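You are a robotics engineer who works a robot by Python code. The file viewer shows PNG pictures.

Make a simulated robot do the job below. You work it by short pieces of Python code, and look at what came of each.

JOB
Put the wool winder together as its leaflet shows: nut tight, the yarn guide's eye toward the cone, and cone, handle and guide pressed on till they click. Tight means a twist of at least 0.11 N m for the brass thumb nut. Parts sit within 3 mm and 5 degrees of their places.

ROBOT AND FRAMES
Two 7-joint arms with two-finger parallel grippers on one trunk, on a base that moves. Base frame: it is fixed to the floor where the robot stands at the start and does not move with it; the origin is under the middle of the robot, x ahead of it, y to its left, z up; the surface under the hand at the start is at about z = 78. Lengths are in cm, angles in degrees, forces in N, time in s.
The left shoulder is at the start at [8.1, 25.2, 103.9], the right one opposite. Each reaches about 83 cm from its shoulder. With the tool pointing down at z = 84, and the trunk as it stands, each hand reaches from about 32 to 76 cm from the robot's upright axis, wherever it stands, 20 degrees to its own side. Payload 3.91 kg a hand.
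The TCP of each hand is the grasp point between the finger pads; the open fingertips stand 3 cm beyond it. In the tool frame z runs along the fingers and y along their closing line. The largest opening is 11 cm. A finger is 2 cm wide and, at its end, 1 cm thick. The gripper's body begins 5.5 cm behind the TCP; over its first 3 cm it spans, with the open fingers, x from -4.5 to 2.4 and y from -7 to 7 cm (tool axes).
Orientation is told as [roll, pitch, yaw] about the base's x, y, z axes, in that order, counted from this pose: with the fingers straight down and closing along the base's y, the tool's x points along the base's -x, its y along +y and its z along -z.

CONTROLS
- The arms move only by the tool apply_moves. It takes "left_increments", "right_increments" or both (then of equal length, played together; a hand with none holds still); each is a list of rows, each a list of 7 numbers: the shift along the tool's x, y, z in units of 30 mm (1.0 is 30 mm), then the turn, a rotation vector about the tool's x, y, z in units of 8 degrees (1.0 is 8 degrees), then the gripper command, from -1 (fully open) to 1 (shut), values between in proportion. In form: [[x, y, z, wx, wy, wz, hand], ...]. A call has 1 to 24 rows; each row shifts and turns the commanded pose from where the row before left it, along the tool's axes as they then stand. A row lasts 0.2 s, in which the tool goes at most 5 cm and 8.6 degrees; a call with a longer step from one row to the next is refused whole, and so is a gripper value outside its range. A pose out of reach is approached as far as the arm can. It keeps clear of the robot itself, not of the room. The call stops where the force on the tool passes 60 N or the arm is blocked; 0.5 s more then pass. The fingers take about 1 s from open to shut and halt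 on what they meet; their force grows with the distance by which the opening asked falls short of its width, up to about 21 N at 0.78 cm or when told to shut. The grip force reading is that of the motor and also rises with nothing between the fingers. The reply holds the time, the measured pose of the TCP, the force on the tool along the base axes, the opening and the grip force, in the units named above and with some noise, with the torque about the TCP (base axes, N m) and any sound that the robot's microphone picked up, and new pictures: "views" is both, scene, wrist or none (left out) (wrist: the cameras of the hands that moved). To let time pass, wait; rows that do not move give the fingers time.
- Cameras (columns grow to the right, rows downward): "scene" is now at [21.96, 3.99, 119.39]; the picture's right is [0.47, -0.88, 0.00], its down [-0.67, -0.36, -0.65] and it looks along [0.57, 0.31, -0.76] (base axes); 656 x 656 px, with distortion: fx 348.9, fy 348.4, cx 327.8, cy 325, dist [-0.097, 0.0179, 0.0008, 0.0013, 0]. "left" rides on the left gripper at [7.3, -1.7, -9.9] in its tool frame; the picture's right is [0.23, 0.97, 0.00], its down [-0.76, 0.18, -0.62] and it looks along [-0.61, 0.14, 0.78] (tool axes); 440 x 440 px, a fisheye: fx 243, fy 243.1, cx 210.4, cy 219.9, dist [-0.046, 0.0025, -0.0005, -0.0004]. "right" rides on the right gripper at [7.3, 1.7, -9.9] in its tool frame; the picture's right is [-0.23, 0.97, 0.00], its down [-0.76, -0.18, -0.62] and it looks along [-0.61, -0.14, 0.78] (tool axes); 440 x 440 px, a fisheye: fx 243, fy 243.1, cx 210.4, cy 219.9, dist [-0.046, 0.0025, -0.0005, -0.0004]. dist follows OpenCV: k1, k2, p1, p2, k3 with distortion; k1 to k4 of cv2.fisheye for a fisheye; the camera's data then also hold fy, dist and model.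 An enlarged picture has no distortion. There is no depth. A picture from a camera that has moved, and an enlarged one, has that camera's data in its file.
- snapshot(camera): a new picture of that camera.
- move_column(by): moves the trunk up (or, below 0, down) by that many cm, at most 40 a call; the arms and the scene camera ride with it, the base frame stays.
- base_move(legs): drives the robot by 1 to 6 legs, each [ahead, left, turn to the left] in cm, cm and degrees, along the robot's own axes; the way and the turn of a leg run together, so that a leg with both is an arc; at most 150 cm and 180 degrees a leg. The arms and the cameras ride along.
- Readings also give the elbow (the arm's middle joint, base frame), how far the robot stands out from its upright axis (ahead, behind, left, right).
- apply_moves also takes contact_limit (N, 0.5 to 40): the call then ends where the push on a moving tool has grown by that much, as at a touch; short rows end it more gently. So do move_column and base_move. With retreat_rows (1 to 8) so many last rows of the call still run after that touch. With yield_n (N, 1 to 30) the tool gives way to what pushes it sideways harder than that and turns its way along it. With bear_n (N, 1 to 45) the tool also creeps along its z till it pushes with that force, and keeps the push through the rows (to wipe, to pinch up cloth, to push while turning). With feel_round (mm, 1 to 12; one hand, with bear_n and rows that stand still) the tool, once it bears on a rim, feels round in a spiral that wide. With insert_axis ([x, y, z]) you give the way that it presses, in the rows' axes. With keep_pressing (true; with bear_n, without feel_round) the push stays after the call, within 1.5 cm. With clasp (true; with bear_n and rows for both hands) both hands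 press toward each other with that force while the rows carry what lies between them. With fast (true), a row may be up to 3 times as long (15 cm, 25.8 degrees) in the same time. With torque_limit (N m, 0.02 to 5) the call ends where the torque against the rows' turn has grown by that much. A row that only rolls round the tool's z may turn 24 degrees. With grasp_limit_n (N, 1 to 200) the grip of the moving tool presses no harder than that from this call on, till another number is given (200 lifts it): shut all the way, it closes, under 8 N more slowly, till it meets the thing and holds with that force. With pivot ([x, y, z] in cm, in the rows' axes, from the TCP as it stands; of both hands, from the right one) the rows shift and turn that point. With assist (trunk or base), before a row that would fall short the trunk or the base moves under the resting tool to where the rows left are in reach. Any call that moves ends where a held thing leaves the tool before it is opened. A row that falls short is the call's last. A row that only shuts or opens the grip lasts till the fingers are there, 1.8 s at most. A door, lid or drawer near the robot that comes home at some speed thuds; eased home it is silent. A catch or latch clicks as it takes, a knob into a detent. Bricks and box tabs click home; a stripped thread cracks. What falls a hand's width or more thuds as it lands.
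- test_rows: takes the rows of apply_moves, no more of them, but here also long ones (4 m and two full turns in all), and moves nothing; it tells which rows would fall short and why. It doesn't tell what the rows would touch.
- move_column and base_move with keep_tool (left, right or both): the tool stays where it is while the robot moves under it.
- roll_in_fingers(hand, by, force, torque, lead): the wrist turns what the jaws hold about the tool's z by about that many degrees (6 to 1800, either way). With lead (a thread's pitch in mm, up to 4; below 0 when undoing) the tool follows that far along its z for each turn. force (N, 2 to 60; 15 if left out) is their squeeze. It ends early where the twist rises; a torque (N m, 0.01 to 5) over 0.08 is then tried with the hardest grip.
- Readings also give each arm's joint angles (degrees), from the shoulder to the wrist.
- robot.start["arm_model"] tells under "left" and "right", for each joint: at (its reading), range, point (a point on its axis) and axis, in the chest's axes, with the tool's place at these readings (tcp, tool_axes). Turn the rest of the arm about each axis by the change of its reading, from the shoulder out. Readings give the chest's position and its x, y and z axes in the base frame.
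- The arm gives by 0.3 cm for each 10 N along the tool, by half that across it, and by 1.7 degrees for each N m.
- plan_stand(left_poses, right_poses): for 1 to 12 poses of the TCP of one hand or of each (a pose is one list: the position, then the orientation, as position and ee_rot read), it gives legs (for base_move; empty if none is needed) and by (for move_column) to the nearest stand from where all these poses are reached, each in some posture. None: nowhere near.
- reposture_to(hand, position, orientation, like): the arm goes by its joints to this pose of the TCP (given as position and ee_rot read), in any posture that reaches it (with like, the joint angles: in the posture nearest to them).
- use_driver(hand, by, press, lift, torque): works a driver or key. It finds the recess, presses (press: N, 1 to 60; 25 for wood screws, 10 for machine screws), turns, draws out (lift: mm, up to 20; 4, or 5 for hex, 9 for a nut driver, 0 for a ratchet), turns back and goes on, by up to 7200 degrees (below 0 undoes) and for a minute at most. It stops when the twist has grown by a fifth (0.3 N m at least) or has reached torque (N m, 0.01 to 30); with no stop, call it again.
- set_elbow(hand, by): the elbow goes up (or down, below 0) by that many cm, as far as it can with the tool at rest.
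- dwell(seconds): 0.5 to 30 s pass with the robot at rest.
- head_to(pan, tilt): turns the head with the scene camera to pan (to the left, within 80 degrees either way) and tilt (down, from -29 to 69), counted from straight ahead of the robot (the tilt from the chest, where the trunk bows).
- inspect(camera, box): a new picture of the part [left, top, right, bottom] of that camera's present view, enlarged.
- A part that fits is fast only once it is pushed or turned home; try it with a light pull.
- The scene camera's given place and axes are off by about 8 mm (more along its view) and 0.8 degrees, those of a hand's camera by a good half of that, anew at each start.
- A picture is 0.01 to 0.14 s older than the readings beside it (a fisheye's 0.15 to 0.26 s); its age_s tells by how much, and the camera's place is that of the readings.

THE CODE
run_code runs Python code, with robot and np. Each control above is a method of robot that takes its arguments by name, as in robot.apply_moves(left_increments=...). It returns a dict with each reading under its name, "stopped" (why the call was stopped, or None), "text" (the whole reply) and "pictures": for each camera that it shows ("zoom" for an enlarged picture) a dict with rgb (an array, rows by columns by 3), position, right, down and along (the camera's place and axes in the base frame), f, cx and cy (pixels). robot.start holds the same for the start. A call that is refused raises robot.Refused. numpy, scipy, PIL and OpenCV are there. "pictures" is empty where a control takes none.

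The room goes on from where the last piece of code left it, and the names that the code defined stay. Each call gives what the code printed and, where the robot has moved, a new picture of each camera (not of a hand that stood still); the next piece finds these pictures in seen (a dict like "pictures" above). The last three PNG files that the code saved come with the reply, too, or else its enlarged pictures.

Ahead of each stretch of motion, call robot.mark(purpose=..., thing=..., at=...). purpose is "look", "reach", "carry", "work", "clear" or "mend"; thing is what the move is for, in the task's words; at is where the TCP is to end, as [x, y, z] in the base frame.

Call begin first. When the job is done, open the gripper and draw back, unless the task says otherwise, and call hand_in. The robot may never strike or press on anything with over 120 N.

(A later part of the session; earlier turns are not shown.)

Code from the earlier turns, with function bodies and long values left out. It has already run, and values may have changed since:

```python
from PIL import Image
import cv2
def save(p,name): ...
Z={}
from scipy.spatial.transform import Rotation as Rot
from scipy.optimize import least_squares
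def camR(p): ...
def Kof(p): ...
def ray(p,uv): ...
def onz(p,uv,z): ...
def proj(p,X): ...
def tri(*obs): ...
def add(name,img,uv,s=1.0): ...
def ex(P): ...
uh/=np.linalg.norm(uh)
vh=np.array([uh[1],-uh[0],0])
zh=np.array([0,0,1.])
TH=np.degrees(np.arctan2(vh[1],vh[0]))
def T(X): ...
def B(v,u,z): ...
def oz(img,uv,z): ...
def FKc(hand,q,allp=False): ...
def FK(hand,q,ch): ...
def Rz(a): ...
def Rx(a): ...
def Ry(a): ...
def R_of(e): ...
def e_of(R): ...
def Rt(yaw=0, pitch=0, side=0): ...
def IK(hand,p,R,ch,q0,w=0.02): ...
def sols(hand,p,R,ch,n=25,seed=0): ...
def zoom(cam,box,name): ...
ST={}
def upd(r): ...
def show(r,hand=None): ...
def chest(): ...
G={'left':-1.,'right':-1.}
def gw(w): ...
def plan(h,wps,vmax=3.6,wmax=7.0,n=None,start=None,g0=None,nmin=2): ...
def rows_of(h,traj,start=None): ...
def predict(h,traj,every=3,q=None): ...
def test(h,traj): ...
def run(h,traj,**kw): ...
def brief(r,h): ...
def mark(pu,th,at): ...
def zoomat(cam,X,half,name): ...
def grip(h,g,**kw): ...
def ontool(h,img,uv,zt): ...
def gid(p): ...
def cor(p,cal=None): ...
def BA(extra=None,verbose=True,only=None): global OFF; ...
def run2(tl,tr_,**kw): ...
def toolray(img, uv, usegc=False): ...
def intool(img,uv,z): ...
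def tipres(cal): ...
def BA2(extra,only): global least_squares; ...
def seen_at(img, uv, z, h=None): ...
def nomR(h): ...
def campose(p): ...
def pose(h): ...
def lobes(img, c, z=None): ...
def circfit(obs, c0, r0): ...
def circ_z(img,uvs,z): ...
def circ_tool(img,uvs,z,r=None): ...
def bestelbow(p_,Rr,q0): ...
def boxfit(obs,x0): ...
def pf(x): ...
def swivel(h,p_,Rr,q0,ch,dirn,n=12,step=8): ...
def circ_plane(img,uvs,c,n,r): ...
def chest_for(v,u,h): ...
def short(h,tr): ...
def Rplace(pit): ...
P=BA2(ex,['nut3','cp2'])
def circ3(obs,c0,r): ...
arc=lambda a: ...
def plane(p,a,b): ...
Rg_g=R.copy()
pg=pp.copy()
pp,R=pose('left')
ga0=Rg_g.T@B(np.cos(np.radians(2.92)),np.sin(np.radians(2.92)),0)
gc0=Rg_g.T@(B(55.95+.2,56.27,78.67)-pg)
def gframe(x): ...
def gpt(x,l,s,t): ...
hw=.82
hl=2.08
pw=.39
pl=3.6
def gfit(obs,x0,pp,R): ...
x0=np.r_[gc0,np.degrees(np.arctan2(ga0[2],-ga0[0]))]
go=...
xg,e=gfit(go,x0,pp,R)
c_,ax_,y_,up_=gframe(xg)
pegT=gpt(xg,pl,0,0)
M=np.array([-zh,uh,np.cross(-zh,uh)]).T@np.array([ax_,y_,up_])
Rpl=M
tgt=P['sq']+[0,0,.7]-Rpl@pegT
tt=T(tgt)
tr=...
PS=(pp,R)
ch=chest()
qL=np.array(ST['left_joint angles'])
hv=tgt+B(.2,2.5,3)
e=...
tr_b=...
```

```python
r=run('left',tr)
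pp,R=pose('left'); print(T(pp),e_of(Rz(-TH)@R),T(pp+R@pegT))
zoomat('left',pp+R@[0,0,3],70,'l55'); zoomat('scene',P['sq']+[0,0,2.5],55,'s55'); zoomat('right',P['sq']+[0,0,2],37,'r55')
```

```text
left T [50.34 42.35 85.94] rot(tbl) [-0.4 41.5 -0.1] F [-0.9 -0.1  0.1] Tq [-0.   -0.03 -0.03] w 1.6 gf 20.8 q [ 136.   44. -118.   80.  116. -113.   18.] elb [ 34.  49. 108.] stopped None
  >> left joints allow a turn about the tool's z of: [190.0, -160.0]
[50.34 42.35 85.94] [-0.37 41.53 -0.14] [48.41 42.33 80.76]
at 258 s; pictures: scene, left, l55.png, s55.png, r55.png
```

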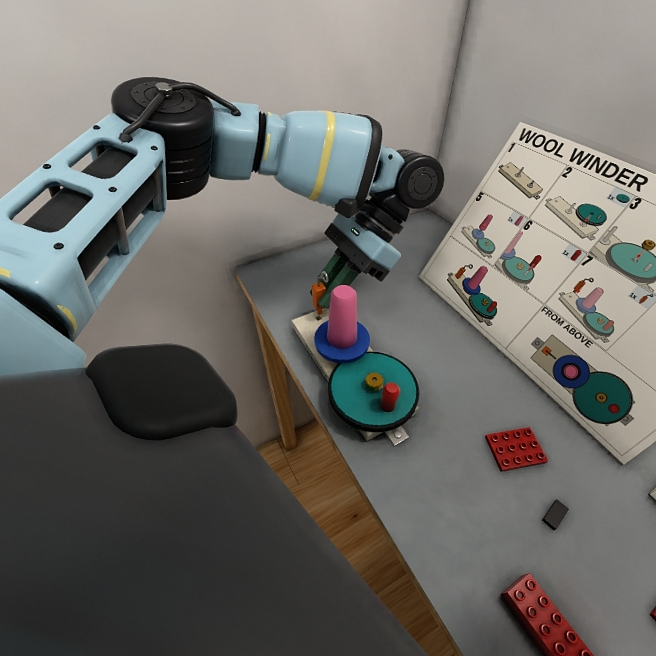

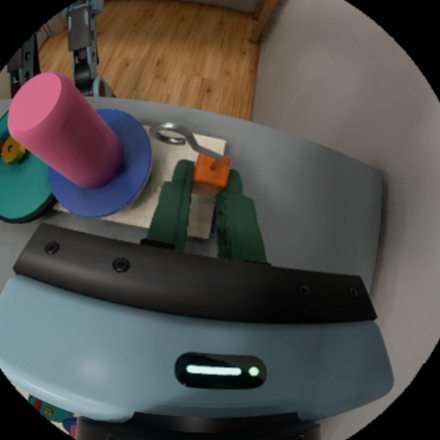

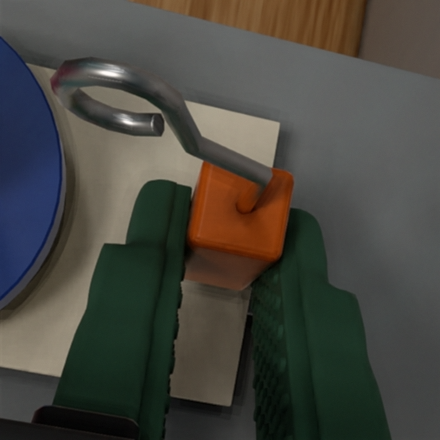

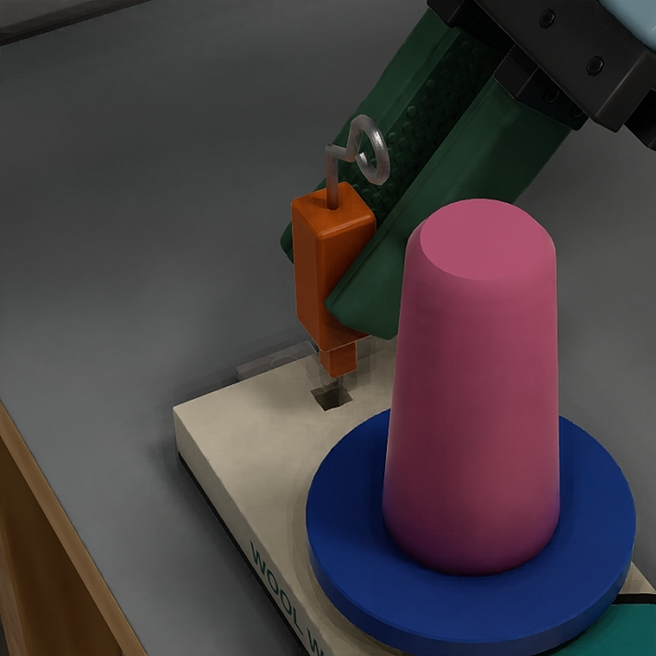

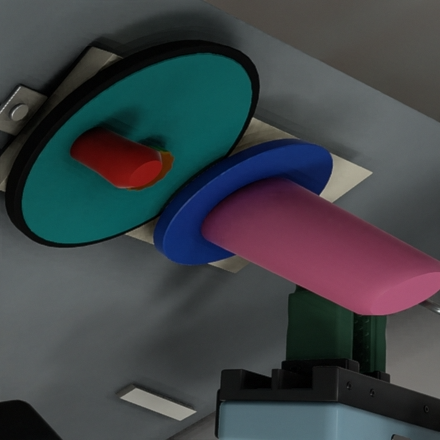

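```python
im=Image.fromarray(Z['s55']['rgb'][290:440,260:410]).resize((750,750),Image.BICUBIC).point(lambda v:min(255,int(255*(v/255)**.7))); im.save('big.png')
for n,img,uv in [('c4','l55',(280,122)),('c3','l55',(231,406)),('c4','s55',(173,406.5)),('sq','s55',(331,396.5))]: add(n,img,uv)
for n in ('c4','c3'): print(n,proj(cor(Z['l55']),P[n]))
print(proj(cor(Z['s55']),P['c4']),proj(cor(Z['s55']),P['sq']))
P=BA2(ex,['sq','c4','c3'])
def wfit(obs,x0):
    def pt(x,s):
        Rr=Rot.from_rotvec(np.radians(x[3:6])).as_matrix(); return x[:3]+Rr@(-zh*(s[0]-pl)+uh*s[1]+vh*s[2])
    def f(x): return np.r_[np.concatenate([(proj(cor(Z[i]),pt(x,s))[0]-uv)/(1.5 if i[0]=='s' else 3) for i,s,uv in obs]),x[3:6]/1.0]
    s=least_squares(f,np.r_[x0,0,0,0]); return T(s.x[:3]),T(s.x[3:]),np.abs(s.fun).max(),np.sqrt(np.diag(np.linalg.inv(s.jac.T@s.jac)))
wo=[('l55',(-hl,hw,-hw),(295,171)),('l55',(-hl,hw,hw),(280,263)),('l55',(-hl,-hw,hw),(185,245)),('l55',(hl,hw,hw),(244,293)),('l55',(-hl,0,0),(243,207)),
('s55',(-hl,hw,-hw),(290,200)),('s55',(-hl,hw,hw),(347,180)),('s55',(-hl,-hw,hw),(377,216)),('s55',(-hl,-hw,-hw),(319,238)),('s55',(hl,-hw,-hw),(323,353)),('s55',(hl,hw,-hw),(296,317)),
('s55',(pl,-pw,-pw),(332,378)),('s55',(pl,-pw,pw),(357,369)),('s55',(pl,pw,-pw),(319,361))]
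print(wfit(wo,pp+R@pegT))
```

```text
c4 [[281.05 133.69]]
c3 [[231.72 416.73]]
[[172.77 407.39]] [[331.3  395.69]]
scene [ 0.44 -0.27  0.04  0.33 -0.35 -0.11] +- [0.08 0.11 0.09 0.11 0.09 0.07]
left [ 0.32  0.32  0.12 -0.14 -0.14 -0.28] +- [0.04 0.07 0.1  0.13 0.12 0.1 ]
right [-0.25 -0.15 -0.2  -0.2   0.21 -0.44] +- [0.06 0.1  0.1  0.2  0.17 0.16]
   right [-0.05 -0.07 -0.09  0.46 -0.14 -0.07]
   left [ 0.    0.01  0.01 -0.08  0.04 -0.05]
   left [ 0.01  0.08  0.01 -0.3   0.03  0.04]
   scene [-0.  0. -0. -0. -0. -0.]
sq [48.22 42.06 79.94] +- [0.04 0.05 0.11]
c4 [44.23 43.72 79.94] +- [0.05 0.06 0.11]
c3 [52.19 43.76 79.93] +- [0.05 0.06 0.11]
rms 0.5906146014316412 [('tab', 'r46', 2.2), ('stud', 's3_base', 1.6), ('c1', 's_base', 1.5), ('c4', 'l3_base', 1.5), ('spb', 'l13_sp', 1.5), ('spb', 'l18_sp', 1.3)]
(array([48.64, 42.45, 80.59]), array([ 0.82, -0.69,  0.25]), np.float64(1.2305894396749106), array([0.02, 0.04, 0.03, 0.35, 0.26, 0.61]))
at 258 s; pictures: big.png
```

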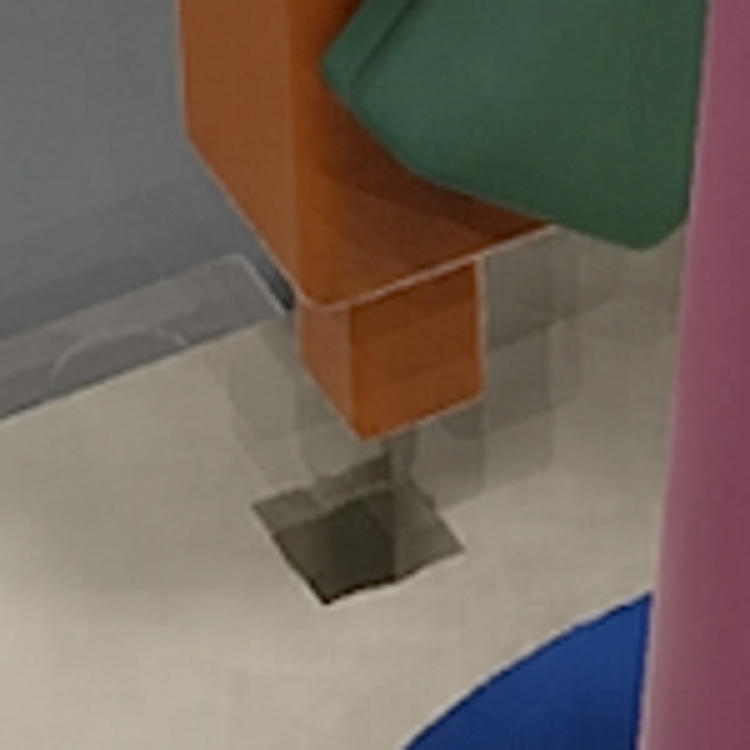

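```python
tr=plan('left',[(pp+B(-.4,-.36,-.25),Rpl)],vmax=.3,n=4)
r=run('left',tr,contact_limit=3)
pp,R=pose('left'); print(T(pp),e_of(Rz(-TH)@R),T(pp+R@pegT))
zoomat('left',pp+R@[0,0,3],70,'l56'); zoomat('scene',P['sq']+[0,0,2.5],55,'s56')
Image.fromarray(Z['s56']['rgb'][290:440,260:410]).resize((750,750),Image.BICUBIC).point(lambda v:min(255,int(255*(v/255)**.7))).save('big.png')
```

```text
left T [49.86 41.89 85.69] rot(tbl) [-0.3 42.  -0.1] F [ 0.3 -0.3 -0.8] Tq [-0.01  0.01  0.02] w 1.6 gf 21.0 q [ 136.   44. -118.   81.  116. -113.   20.] elb [ 34.  49. 108.] stopped None
  >> left joints allow a turn about the tool's z of: [190.0, -160.0]
[49.86 41.89 85.69] [-0.35 42.05 -0.09] [47.87 41.88 80.53]
at 259 s; pictures: scene, left, l56.png, s56.png, big.png
```

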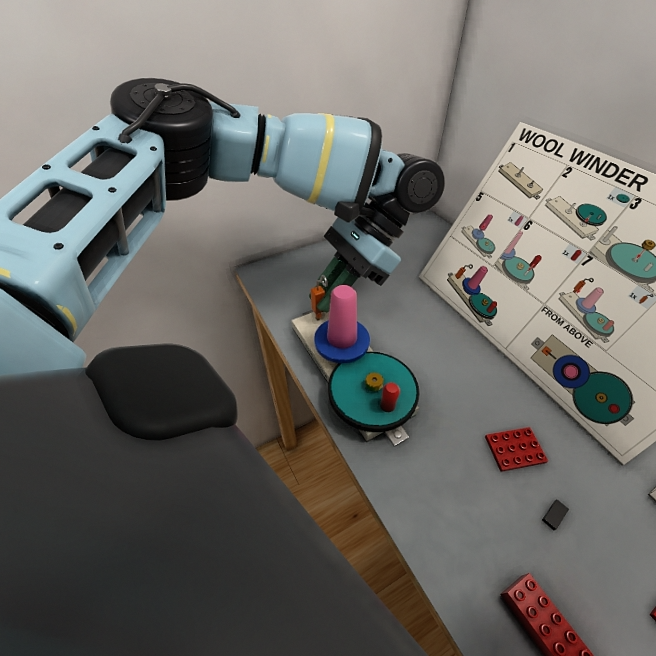

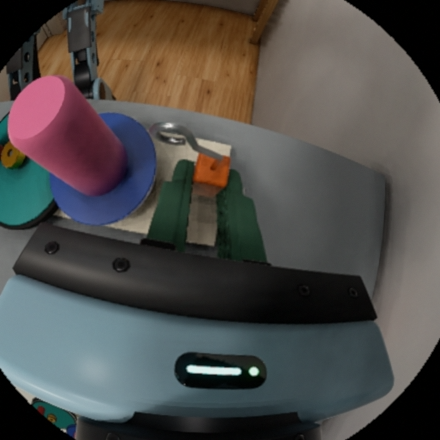

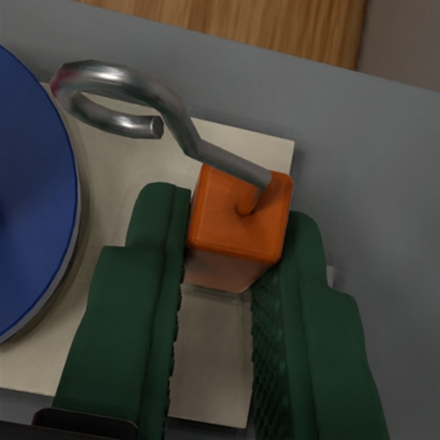

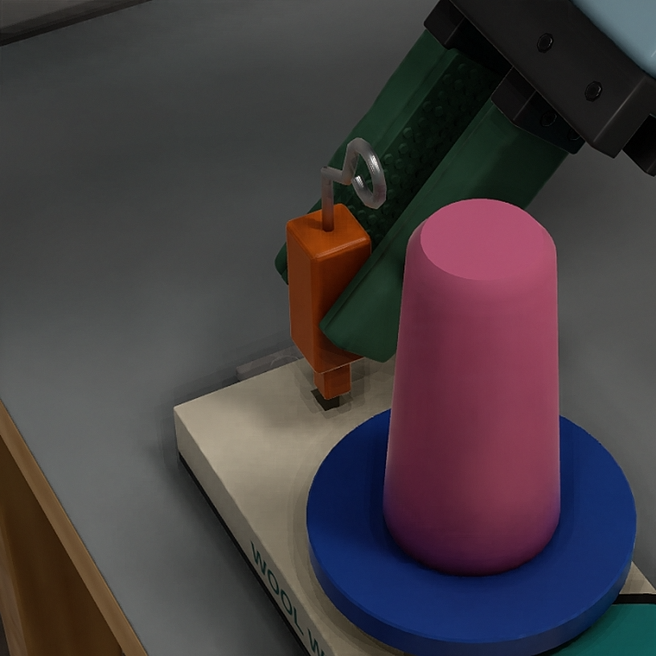

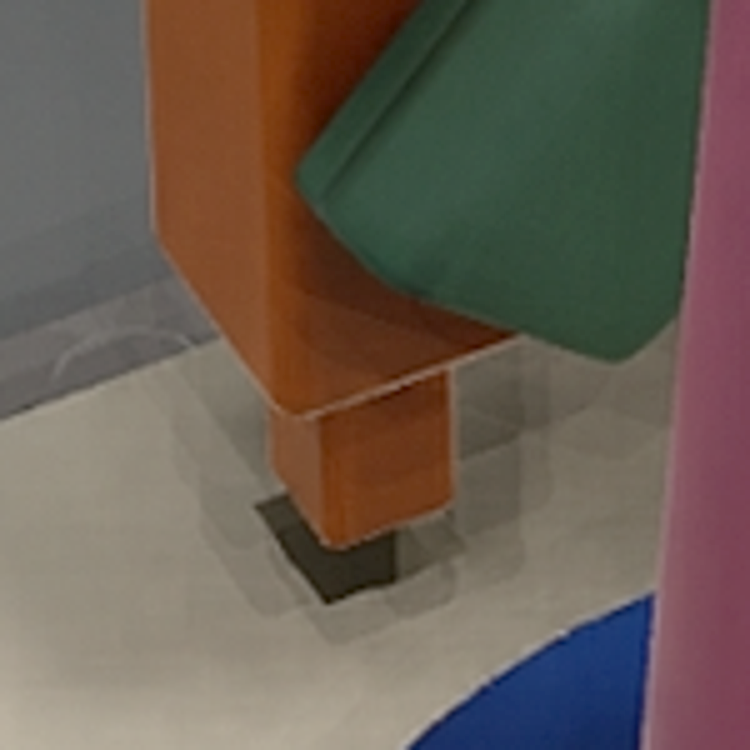

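```python
for n,img,uv in [('c4','l56',(294.5,141)),('c3','l56',(246,429)),('c4','s56',(173.5,406.5))]: add(n,img,uv)
P=BA2(ex,['sq'])
wo=[('l56',(-hl,hw,-hw),(294,174)),('l56',(-hl,hw,hw),(279,266)),('l56',(-hl,-hw,hw),(184,248)),('l56',(hl,hw,hw),(243,296)),('l56',(-hl,0,0),(242,210)),
('s56',(-hl,hw,-hw),(285,222)),('s56',(-hl,hw,hw),(342,202)),('s56',(-hl,-hw,hw),(372,238)),('s56',(-hl,-hw,-hw),(314,260)),('s56',(hl,-hw,-hw),(317.5,374.5)),('s56',(hl,hw,-hw),(290.5,338)),
('s56',(pl,-pw,-pw),(326,400)),('s56',(pl,-pw,pw),(351,391)),('s56',(pl,pw,-pw),(314,383))]
print(wfit(wo,pp+R@pegT))
print('socket in s56',[T(onz(cor(Z['s56']),uv,P['sq'][2])) for uv in [(310.5,391),(325.5,410.5),(352.5,400)]])
```

```text
scene [ 0.45 -0.32 -0.02  0.33 -0.37 -0.12] +- [0.08 0.11 0.08 0.11 0.09 0.07]
left [ 0.31  0.36  0.05 -0.14 -0.13 -0.29] +- [0.04 0.06 0.09 0.13 0.12 0.1 ]
right [-0.25 -0.12 -0.27 -0.21  0.22 -0.46] +- [0.06 0.1  0.1  0.2  0.17 0.16]
   left [ 0.01  0.05  0.01 -0.17  0.04  0.02]
   scene [-0.  0. -0.  0. -0. -0.]
   left [-0.    0.08  0.03 -0.31 -0.01  0.05]
   scene [-0.    0.   -0.   -0.01 -0.01 -0.  ]
sq [48.19 42.04 80.04] +- [0.04 0.05 0.1 ]
rms 0.5907211771128336 [('tab', 'r46', 2.3), ('stud', 's3_base', 1.6), ('c1', 's_base', 1.5), ('c4', 'l3_base', 1.5), ('spb', 'l13_sp', 1.5), ('sp', 'l4_sp', 1.4)]
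(array([48.18, 41.96, 80.45]), array([ 0.76, -0.28,  0.18]), np.float64(1.608891413903469), array([0.02, 0.04, 0.03, 0.35, 0.26, 0.6 ]))
socket in s56 [array([47.75, 42.46, 80.04]), array([47.78, 41.6 , 80.04]), array([48.6 , 41.61, 80.04])]
at 259 s; pictures: none, as the robot has not moved
```

```python
tr=plan('left',[(pp+B(.02,.08,-.2),Rpl),(pp+B(.02,.08,-2.0),Rpl)],vmax=.2)
r=run('left',tr,contact_limit=4)
pp,R=pose('left'); print(T(pp),e_of(Rz(-TH)@R),T(pp+R@pegT))
zoomat('left',pp+R@[0,0,3],70,'l57'); zoomat('scene',P['sq']+[0,0,2.5],55,'s57')
```

```text
left T [50.01 41.97 84.37] rot(tbl) [ 0.6 41.6  0.5] F [1.6 2.6 0.6] Tq [ 0.16 -0.07 -0.01] w 1.6 gf 21.2 q [ 134.   44. -118.   81.  115. -111.   20.] elb [ 34.  49. 108.] stopped stopped in row 9 (left hand): the force on the tool changed by as much as was asked; the commanded pose now lies on the row's line, as far along as the tool got
  >> left joints allow a turn about the tool's z of: [190.0, -160.0]
  >> stopped in row 9 (left hand): the force on the tool changed by as much as was asked; the commanded pose now lies on the row's line, as far along as the tool got
[50.01 41.97 84.37] [ 0.64 41.63  0.51] [48.07 42.02 79.19]
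at 262 s; pictures: scene, left, l57.png, s57.png
```

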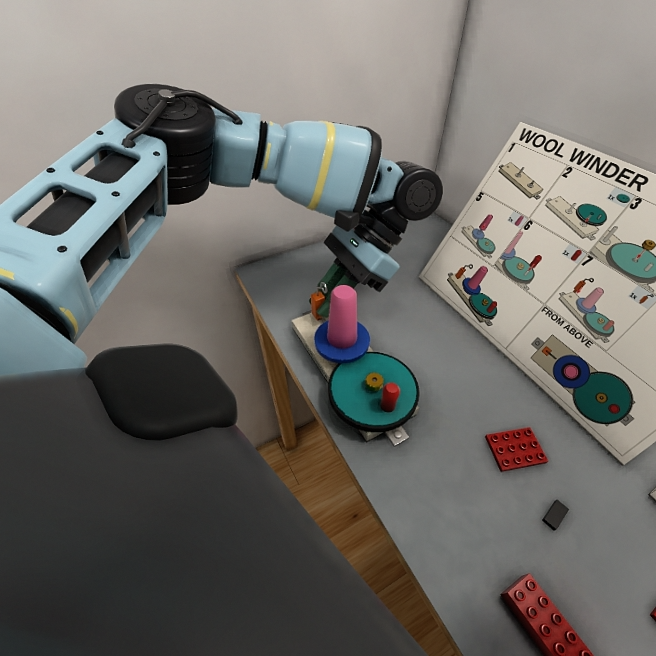

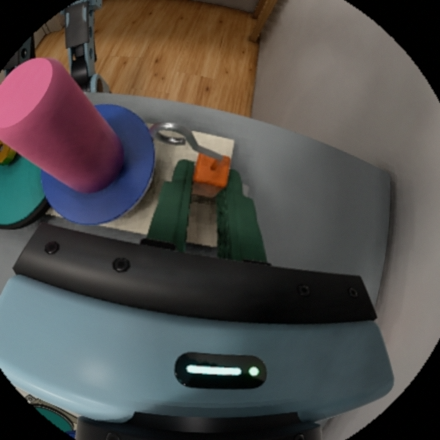

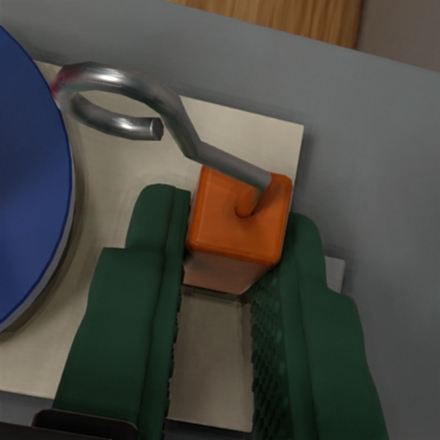

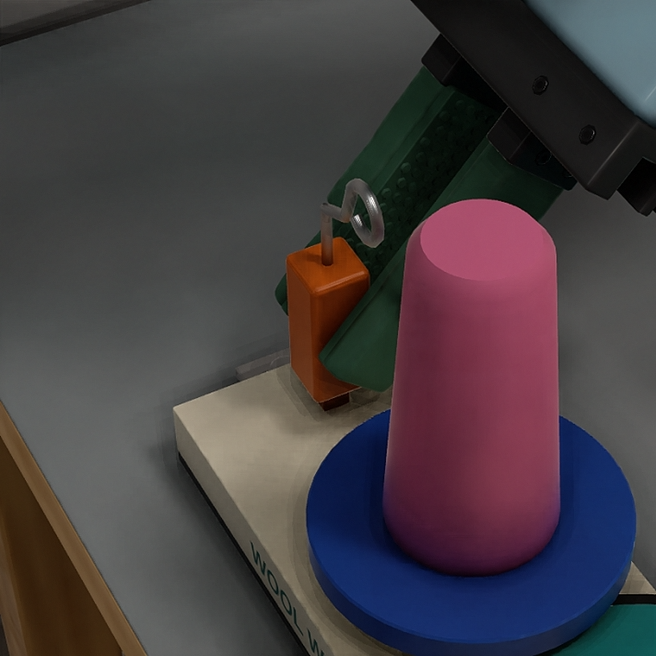

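```python
mark('work','yarn guide',pp-[0,0,.55])
tr=plan('left',[(pp+B(.04,.07,-.12),R),(pp+B(.04,.07,-1.3),R)],vmax=.13)
r=run('left',tr,contact_limit=16)
pp,R=pose('left'); print(T(pp),e_of(Rz(-TH)@R),T(pp+R@pegT))
zoomat('left',pp+R@[0,0,3],70,'l58'); zoomat('scene',P['sq']+[0,0,2.5],55,'s58')
```

```text
left T [50.06 42.12 83.66] rot(tbl) [ 0.  41.8  0.1] F [ 1.6  2.1 10.4] Tq [-0.19  0.06 -0.01] w 1.6 gf 21.4 q [ 133.   44. -117.   80.  114. -111.   19.] elb [ 34.  49. 107.] stopped None
  >> left joints allow a turn about the tool's z of: [190.0, -160.0]
  >> heard: snap
[50.06 42.12 83.66] [ 0.03 41.76  0.09] [48.1  42.13 78.49]
at 264 s; pictures: scene, left, l58.png, s58.png
```

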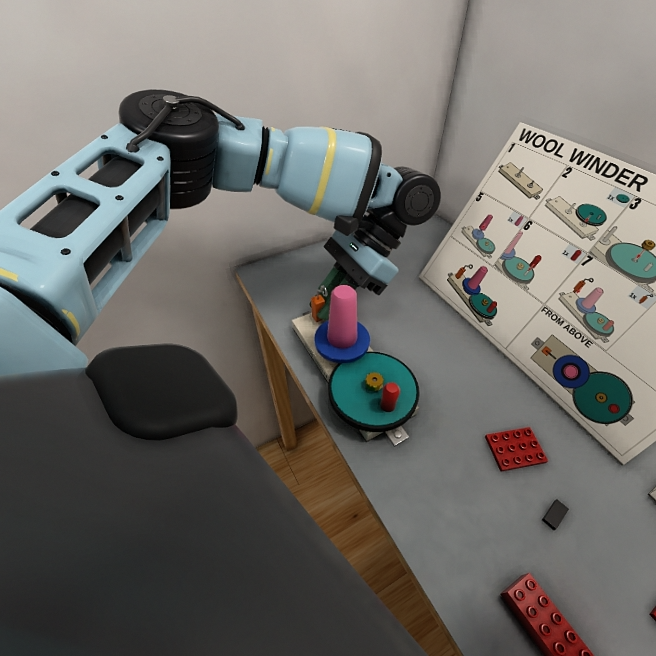

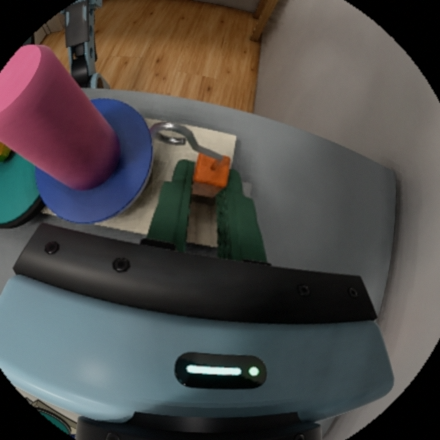

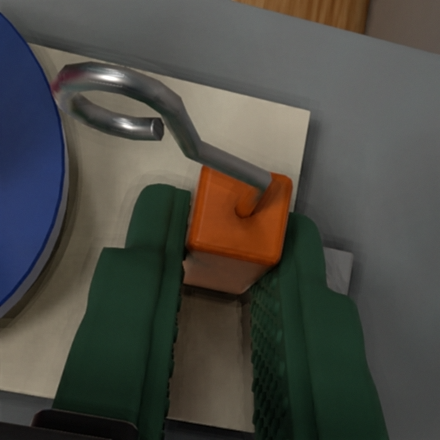

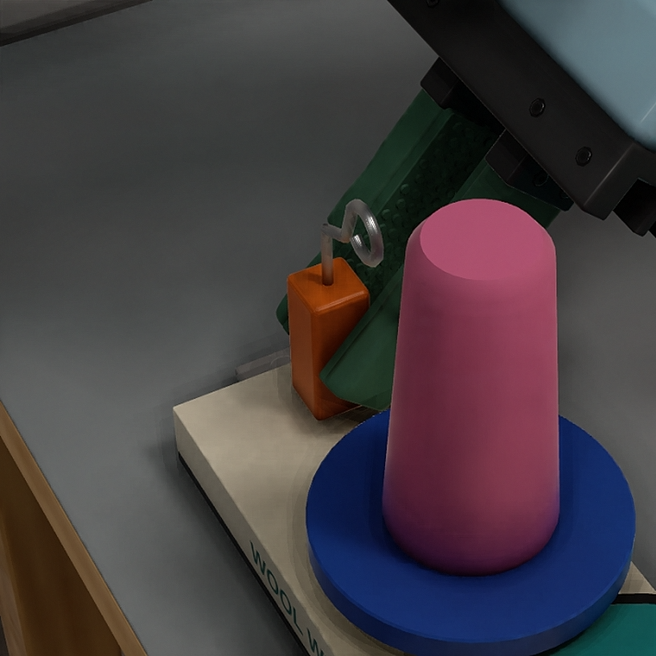

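```python
up=pp+[0,0,.42]; g=gw(2.8)
back=up-R[:,2]*4.6
tr2=plan('left',[(back,R,gw(3.0)),(B(56,45,94),Rt(0,-20),gw(6)),(B(55,45,102),Rt(0,0),gw(9))],start=(up,R),g0=g,vmax=2.2,wmax=5)
PS=(pp,R); res=short('left',[(up,R,1.)]+tr2); print(res); predict('left',[(up,R,1.)]+tr2,3)
if res.startswith('every row'):
    mark('clear','yarn guide',B(55,45,102))
    r=run('left',[(pp+[0,0,.21],R,1.),(up,R,1.)]); grip('left',g)
    r=upd(robot.apply_moves(left_increments=rows_of('left',tr2,start=(up,R)))); G['left']=tr2[-1][2]; brief(r,'left')
    zoomat('scene',B(48,33,84),85,'s59'); zoomat('left',B(48,36,83),100,'l59'); zoomat('right',B(48,32,83),60,'r59')
```

```text
every row is in reach
2 [51.5 42.1 85.5] [ 134.   42. -117.   76.  115. -113.   18.] elbow [ 35.  48. 108.] 0.01
5 [54.9 43.4 90.4] [ 141.   40. -118.   70.  116. -113.   13.] elbow [ 35.  47. 111.] 0.0
8 [56.  45.  94.1] [ 147.   46. -115.   77.  112. -106.   13.] elbow [ 32.  49. 113.] 0.01
11 [ 55.5  45.  100. ] [ 155.   54. -111.   86.  109. -101.   17.] elbow [ 27.  51. 115.] 0.01
13 [ 55.  45. 102.] [ 158.   56. -110.   89.  108. -100.   18.] elbow [ 25.  51. 115.] 0.0
left T [50.06 42.13 83.66] rot(tbl) [-0.1 41.8  0. ] F [0.  0.6 2.1] Tq [-0.23  0.05  0.01] w 1.6 gf 20.5 q [ 133.   44. -117.   80.  114. -111.   19.] elb [ 34.  49. 107.] stopped None
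  >> left joints allow a turn about the tool's z of: [190.0, -160.0]
left T [50.16 42.1  83.7 ] rot(tbl) [ 0.3 41.6  0.2] F [1.2 1.3 0.5] Tq [ 0.   -0.02  0.01] w 2.81 gf 0.1 q [ 133.   44. -117.   80.  114. -111.   19.] elb [ 34.  49. 107.] stopped None
  >> left joints allow a turn about the tool's z of: [190.0, -160.0]
left T [ 54.87  44.96 101.47] rot(tbl) [0.3 0.1 0. ] F [-0.5  0.1  0.9] Tq [0.   0.01 0.03] w 9.03 gf 0.1 q [ 156.   57. -108.   90.  107.  -99.   18.] elb [ 25.  52. 115.] stopped None
  >> left joints allow a turn about the tool's z of: [190.0, -150.0]
at 269 s; pictures: scene, left, s59.png, l59.png, r59.png
```

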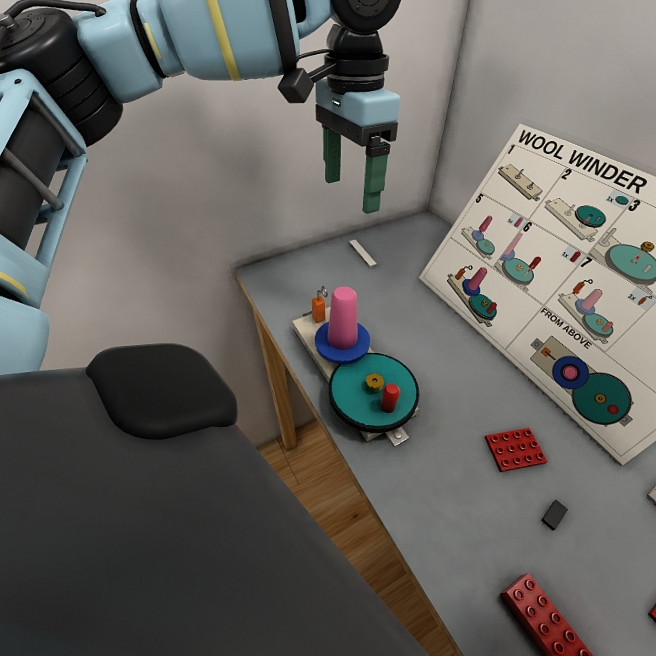

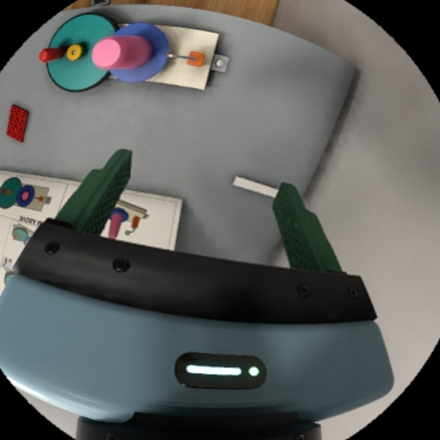

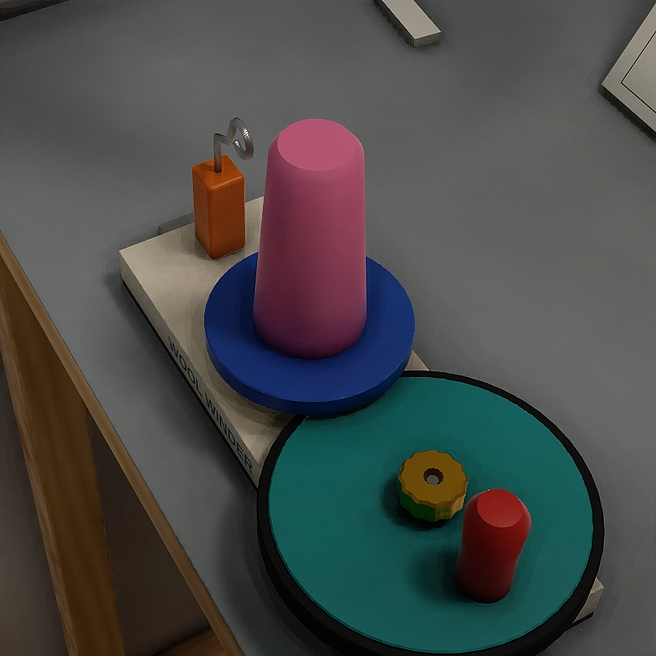

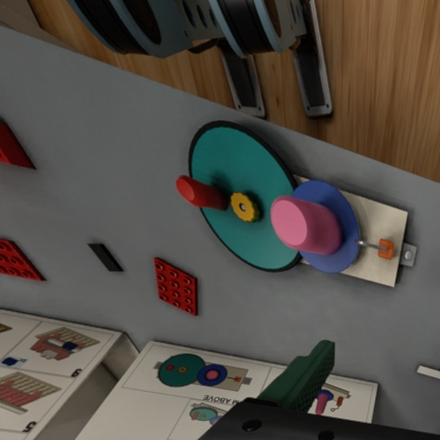

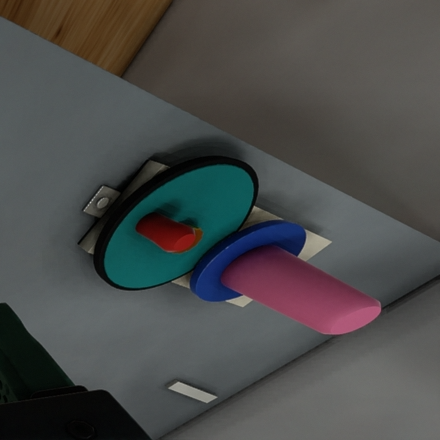

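```python
zoom('left',[160,25,240,100],'l60_guide'); zoom('left',[30,20,105,95],'l60_nut'); zoomat('scene',B(48.3,25,83),55,'s60')
def lobes2(img,c,z):
    p=cor(Z[img]); im=p['rgb'].astype(np.float32); yel=im[...,0]-im[...,2]; C=onz(p,c,z); A=np.arange(0,360,1.); out=[]
    for a in A:
        rr=np.linspace(.9,1.4,60); X=C+np.outer(rr,B(np.cos(np.radians(a)),np.sin(np.radians(a)),0)); X[:,2]=z-.1
        uv=proj(p,X).astype(np.float32); v=cv2.remap(yel,uv[:,0:1],uv[:,1:2],cv2.INTER_LINEAR)[:,0]
        out.append(rr[np.argmax(v<5)] if uv[-1,1]<c[1]-5 else np.nan)
    out=np.array(out); m=np.isfinite(out); Aa=np.radians(A[m])
    M=np.c_[np.ones(m.sum()),np.cos(Aa),np.sin(Aa),np.cos(12*Aa),np.sin(12*Aa)]; k=np.linalg.lstsq(M,out[m],rcond=None)[0]
    return round(float(np.degrees(np.arctan2(k[4],k[3]))/12%30),1)
zn=P['nut3'][2]
print('nut phase',lobes2('s30',(521,524.5),zn),lobes2('s45',(392,404),zn),lobes2('s59',(433.5,475),zn))
print('base top',P['sq'][2],'nut top',T(P['nut3']),'nut on table top',P['nut2'][2],'stud',T(P['stud']),'spindle',T(P['sp']),'socket',T(P['sq']))
print('cone top',T(tri((cor(Z['s59']),(316,146)),(cor(Z['l59']),(289,222)),(cor(Z['r59']),(357,317)))[0]),'on table',P['cone'][2])
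print('handle top',T(tri((cor(Z['s59']),(499,509)),(cor(Z['l59']),(186,190)),(cor(Z['r59']),(183,243)))[0]),'on table',P['handle'][2])
```

```text
nut phase 30.0 29.8 30.0
base top 80.04437504904544 nut top [48.27 26.28 83.  ] nut on table top 79.59049522623326 stud [48.25 26.25 82.78] spindle [48.23 34.71 84.51] socket [48.19 42.04 80.04]
cone top [48.11 34.65 91.31] on table 86.63974550506283
handle top [48.18 22.99 85.57] on table 82.2246118583266
at 269 s; pictures: l60_guide.png, l60_nut.png, s60.png
```

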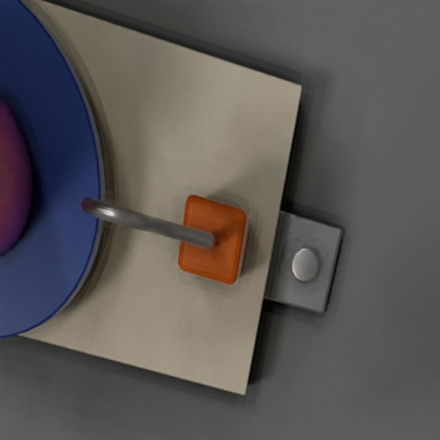

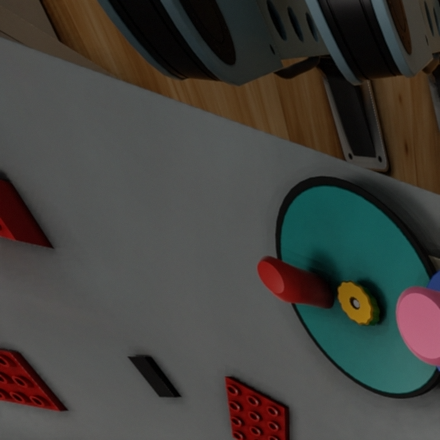

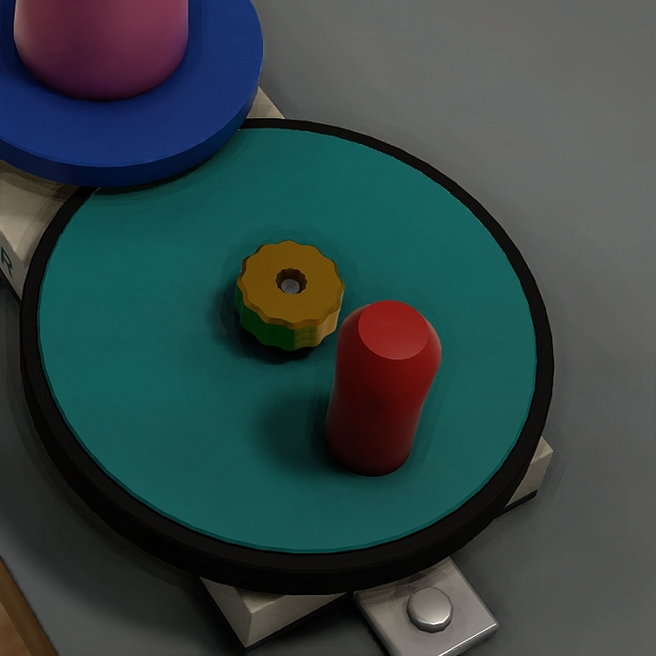

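Request:
hand_in()

```text
Handed in.
```

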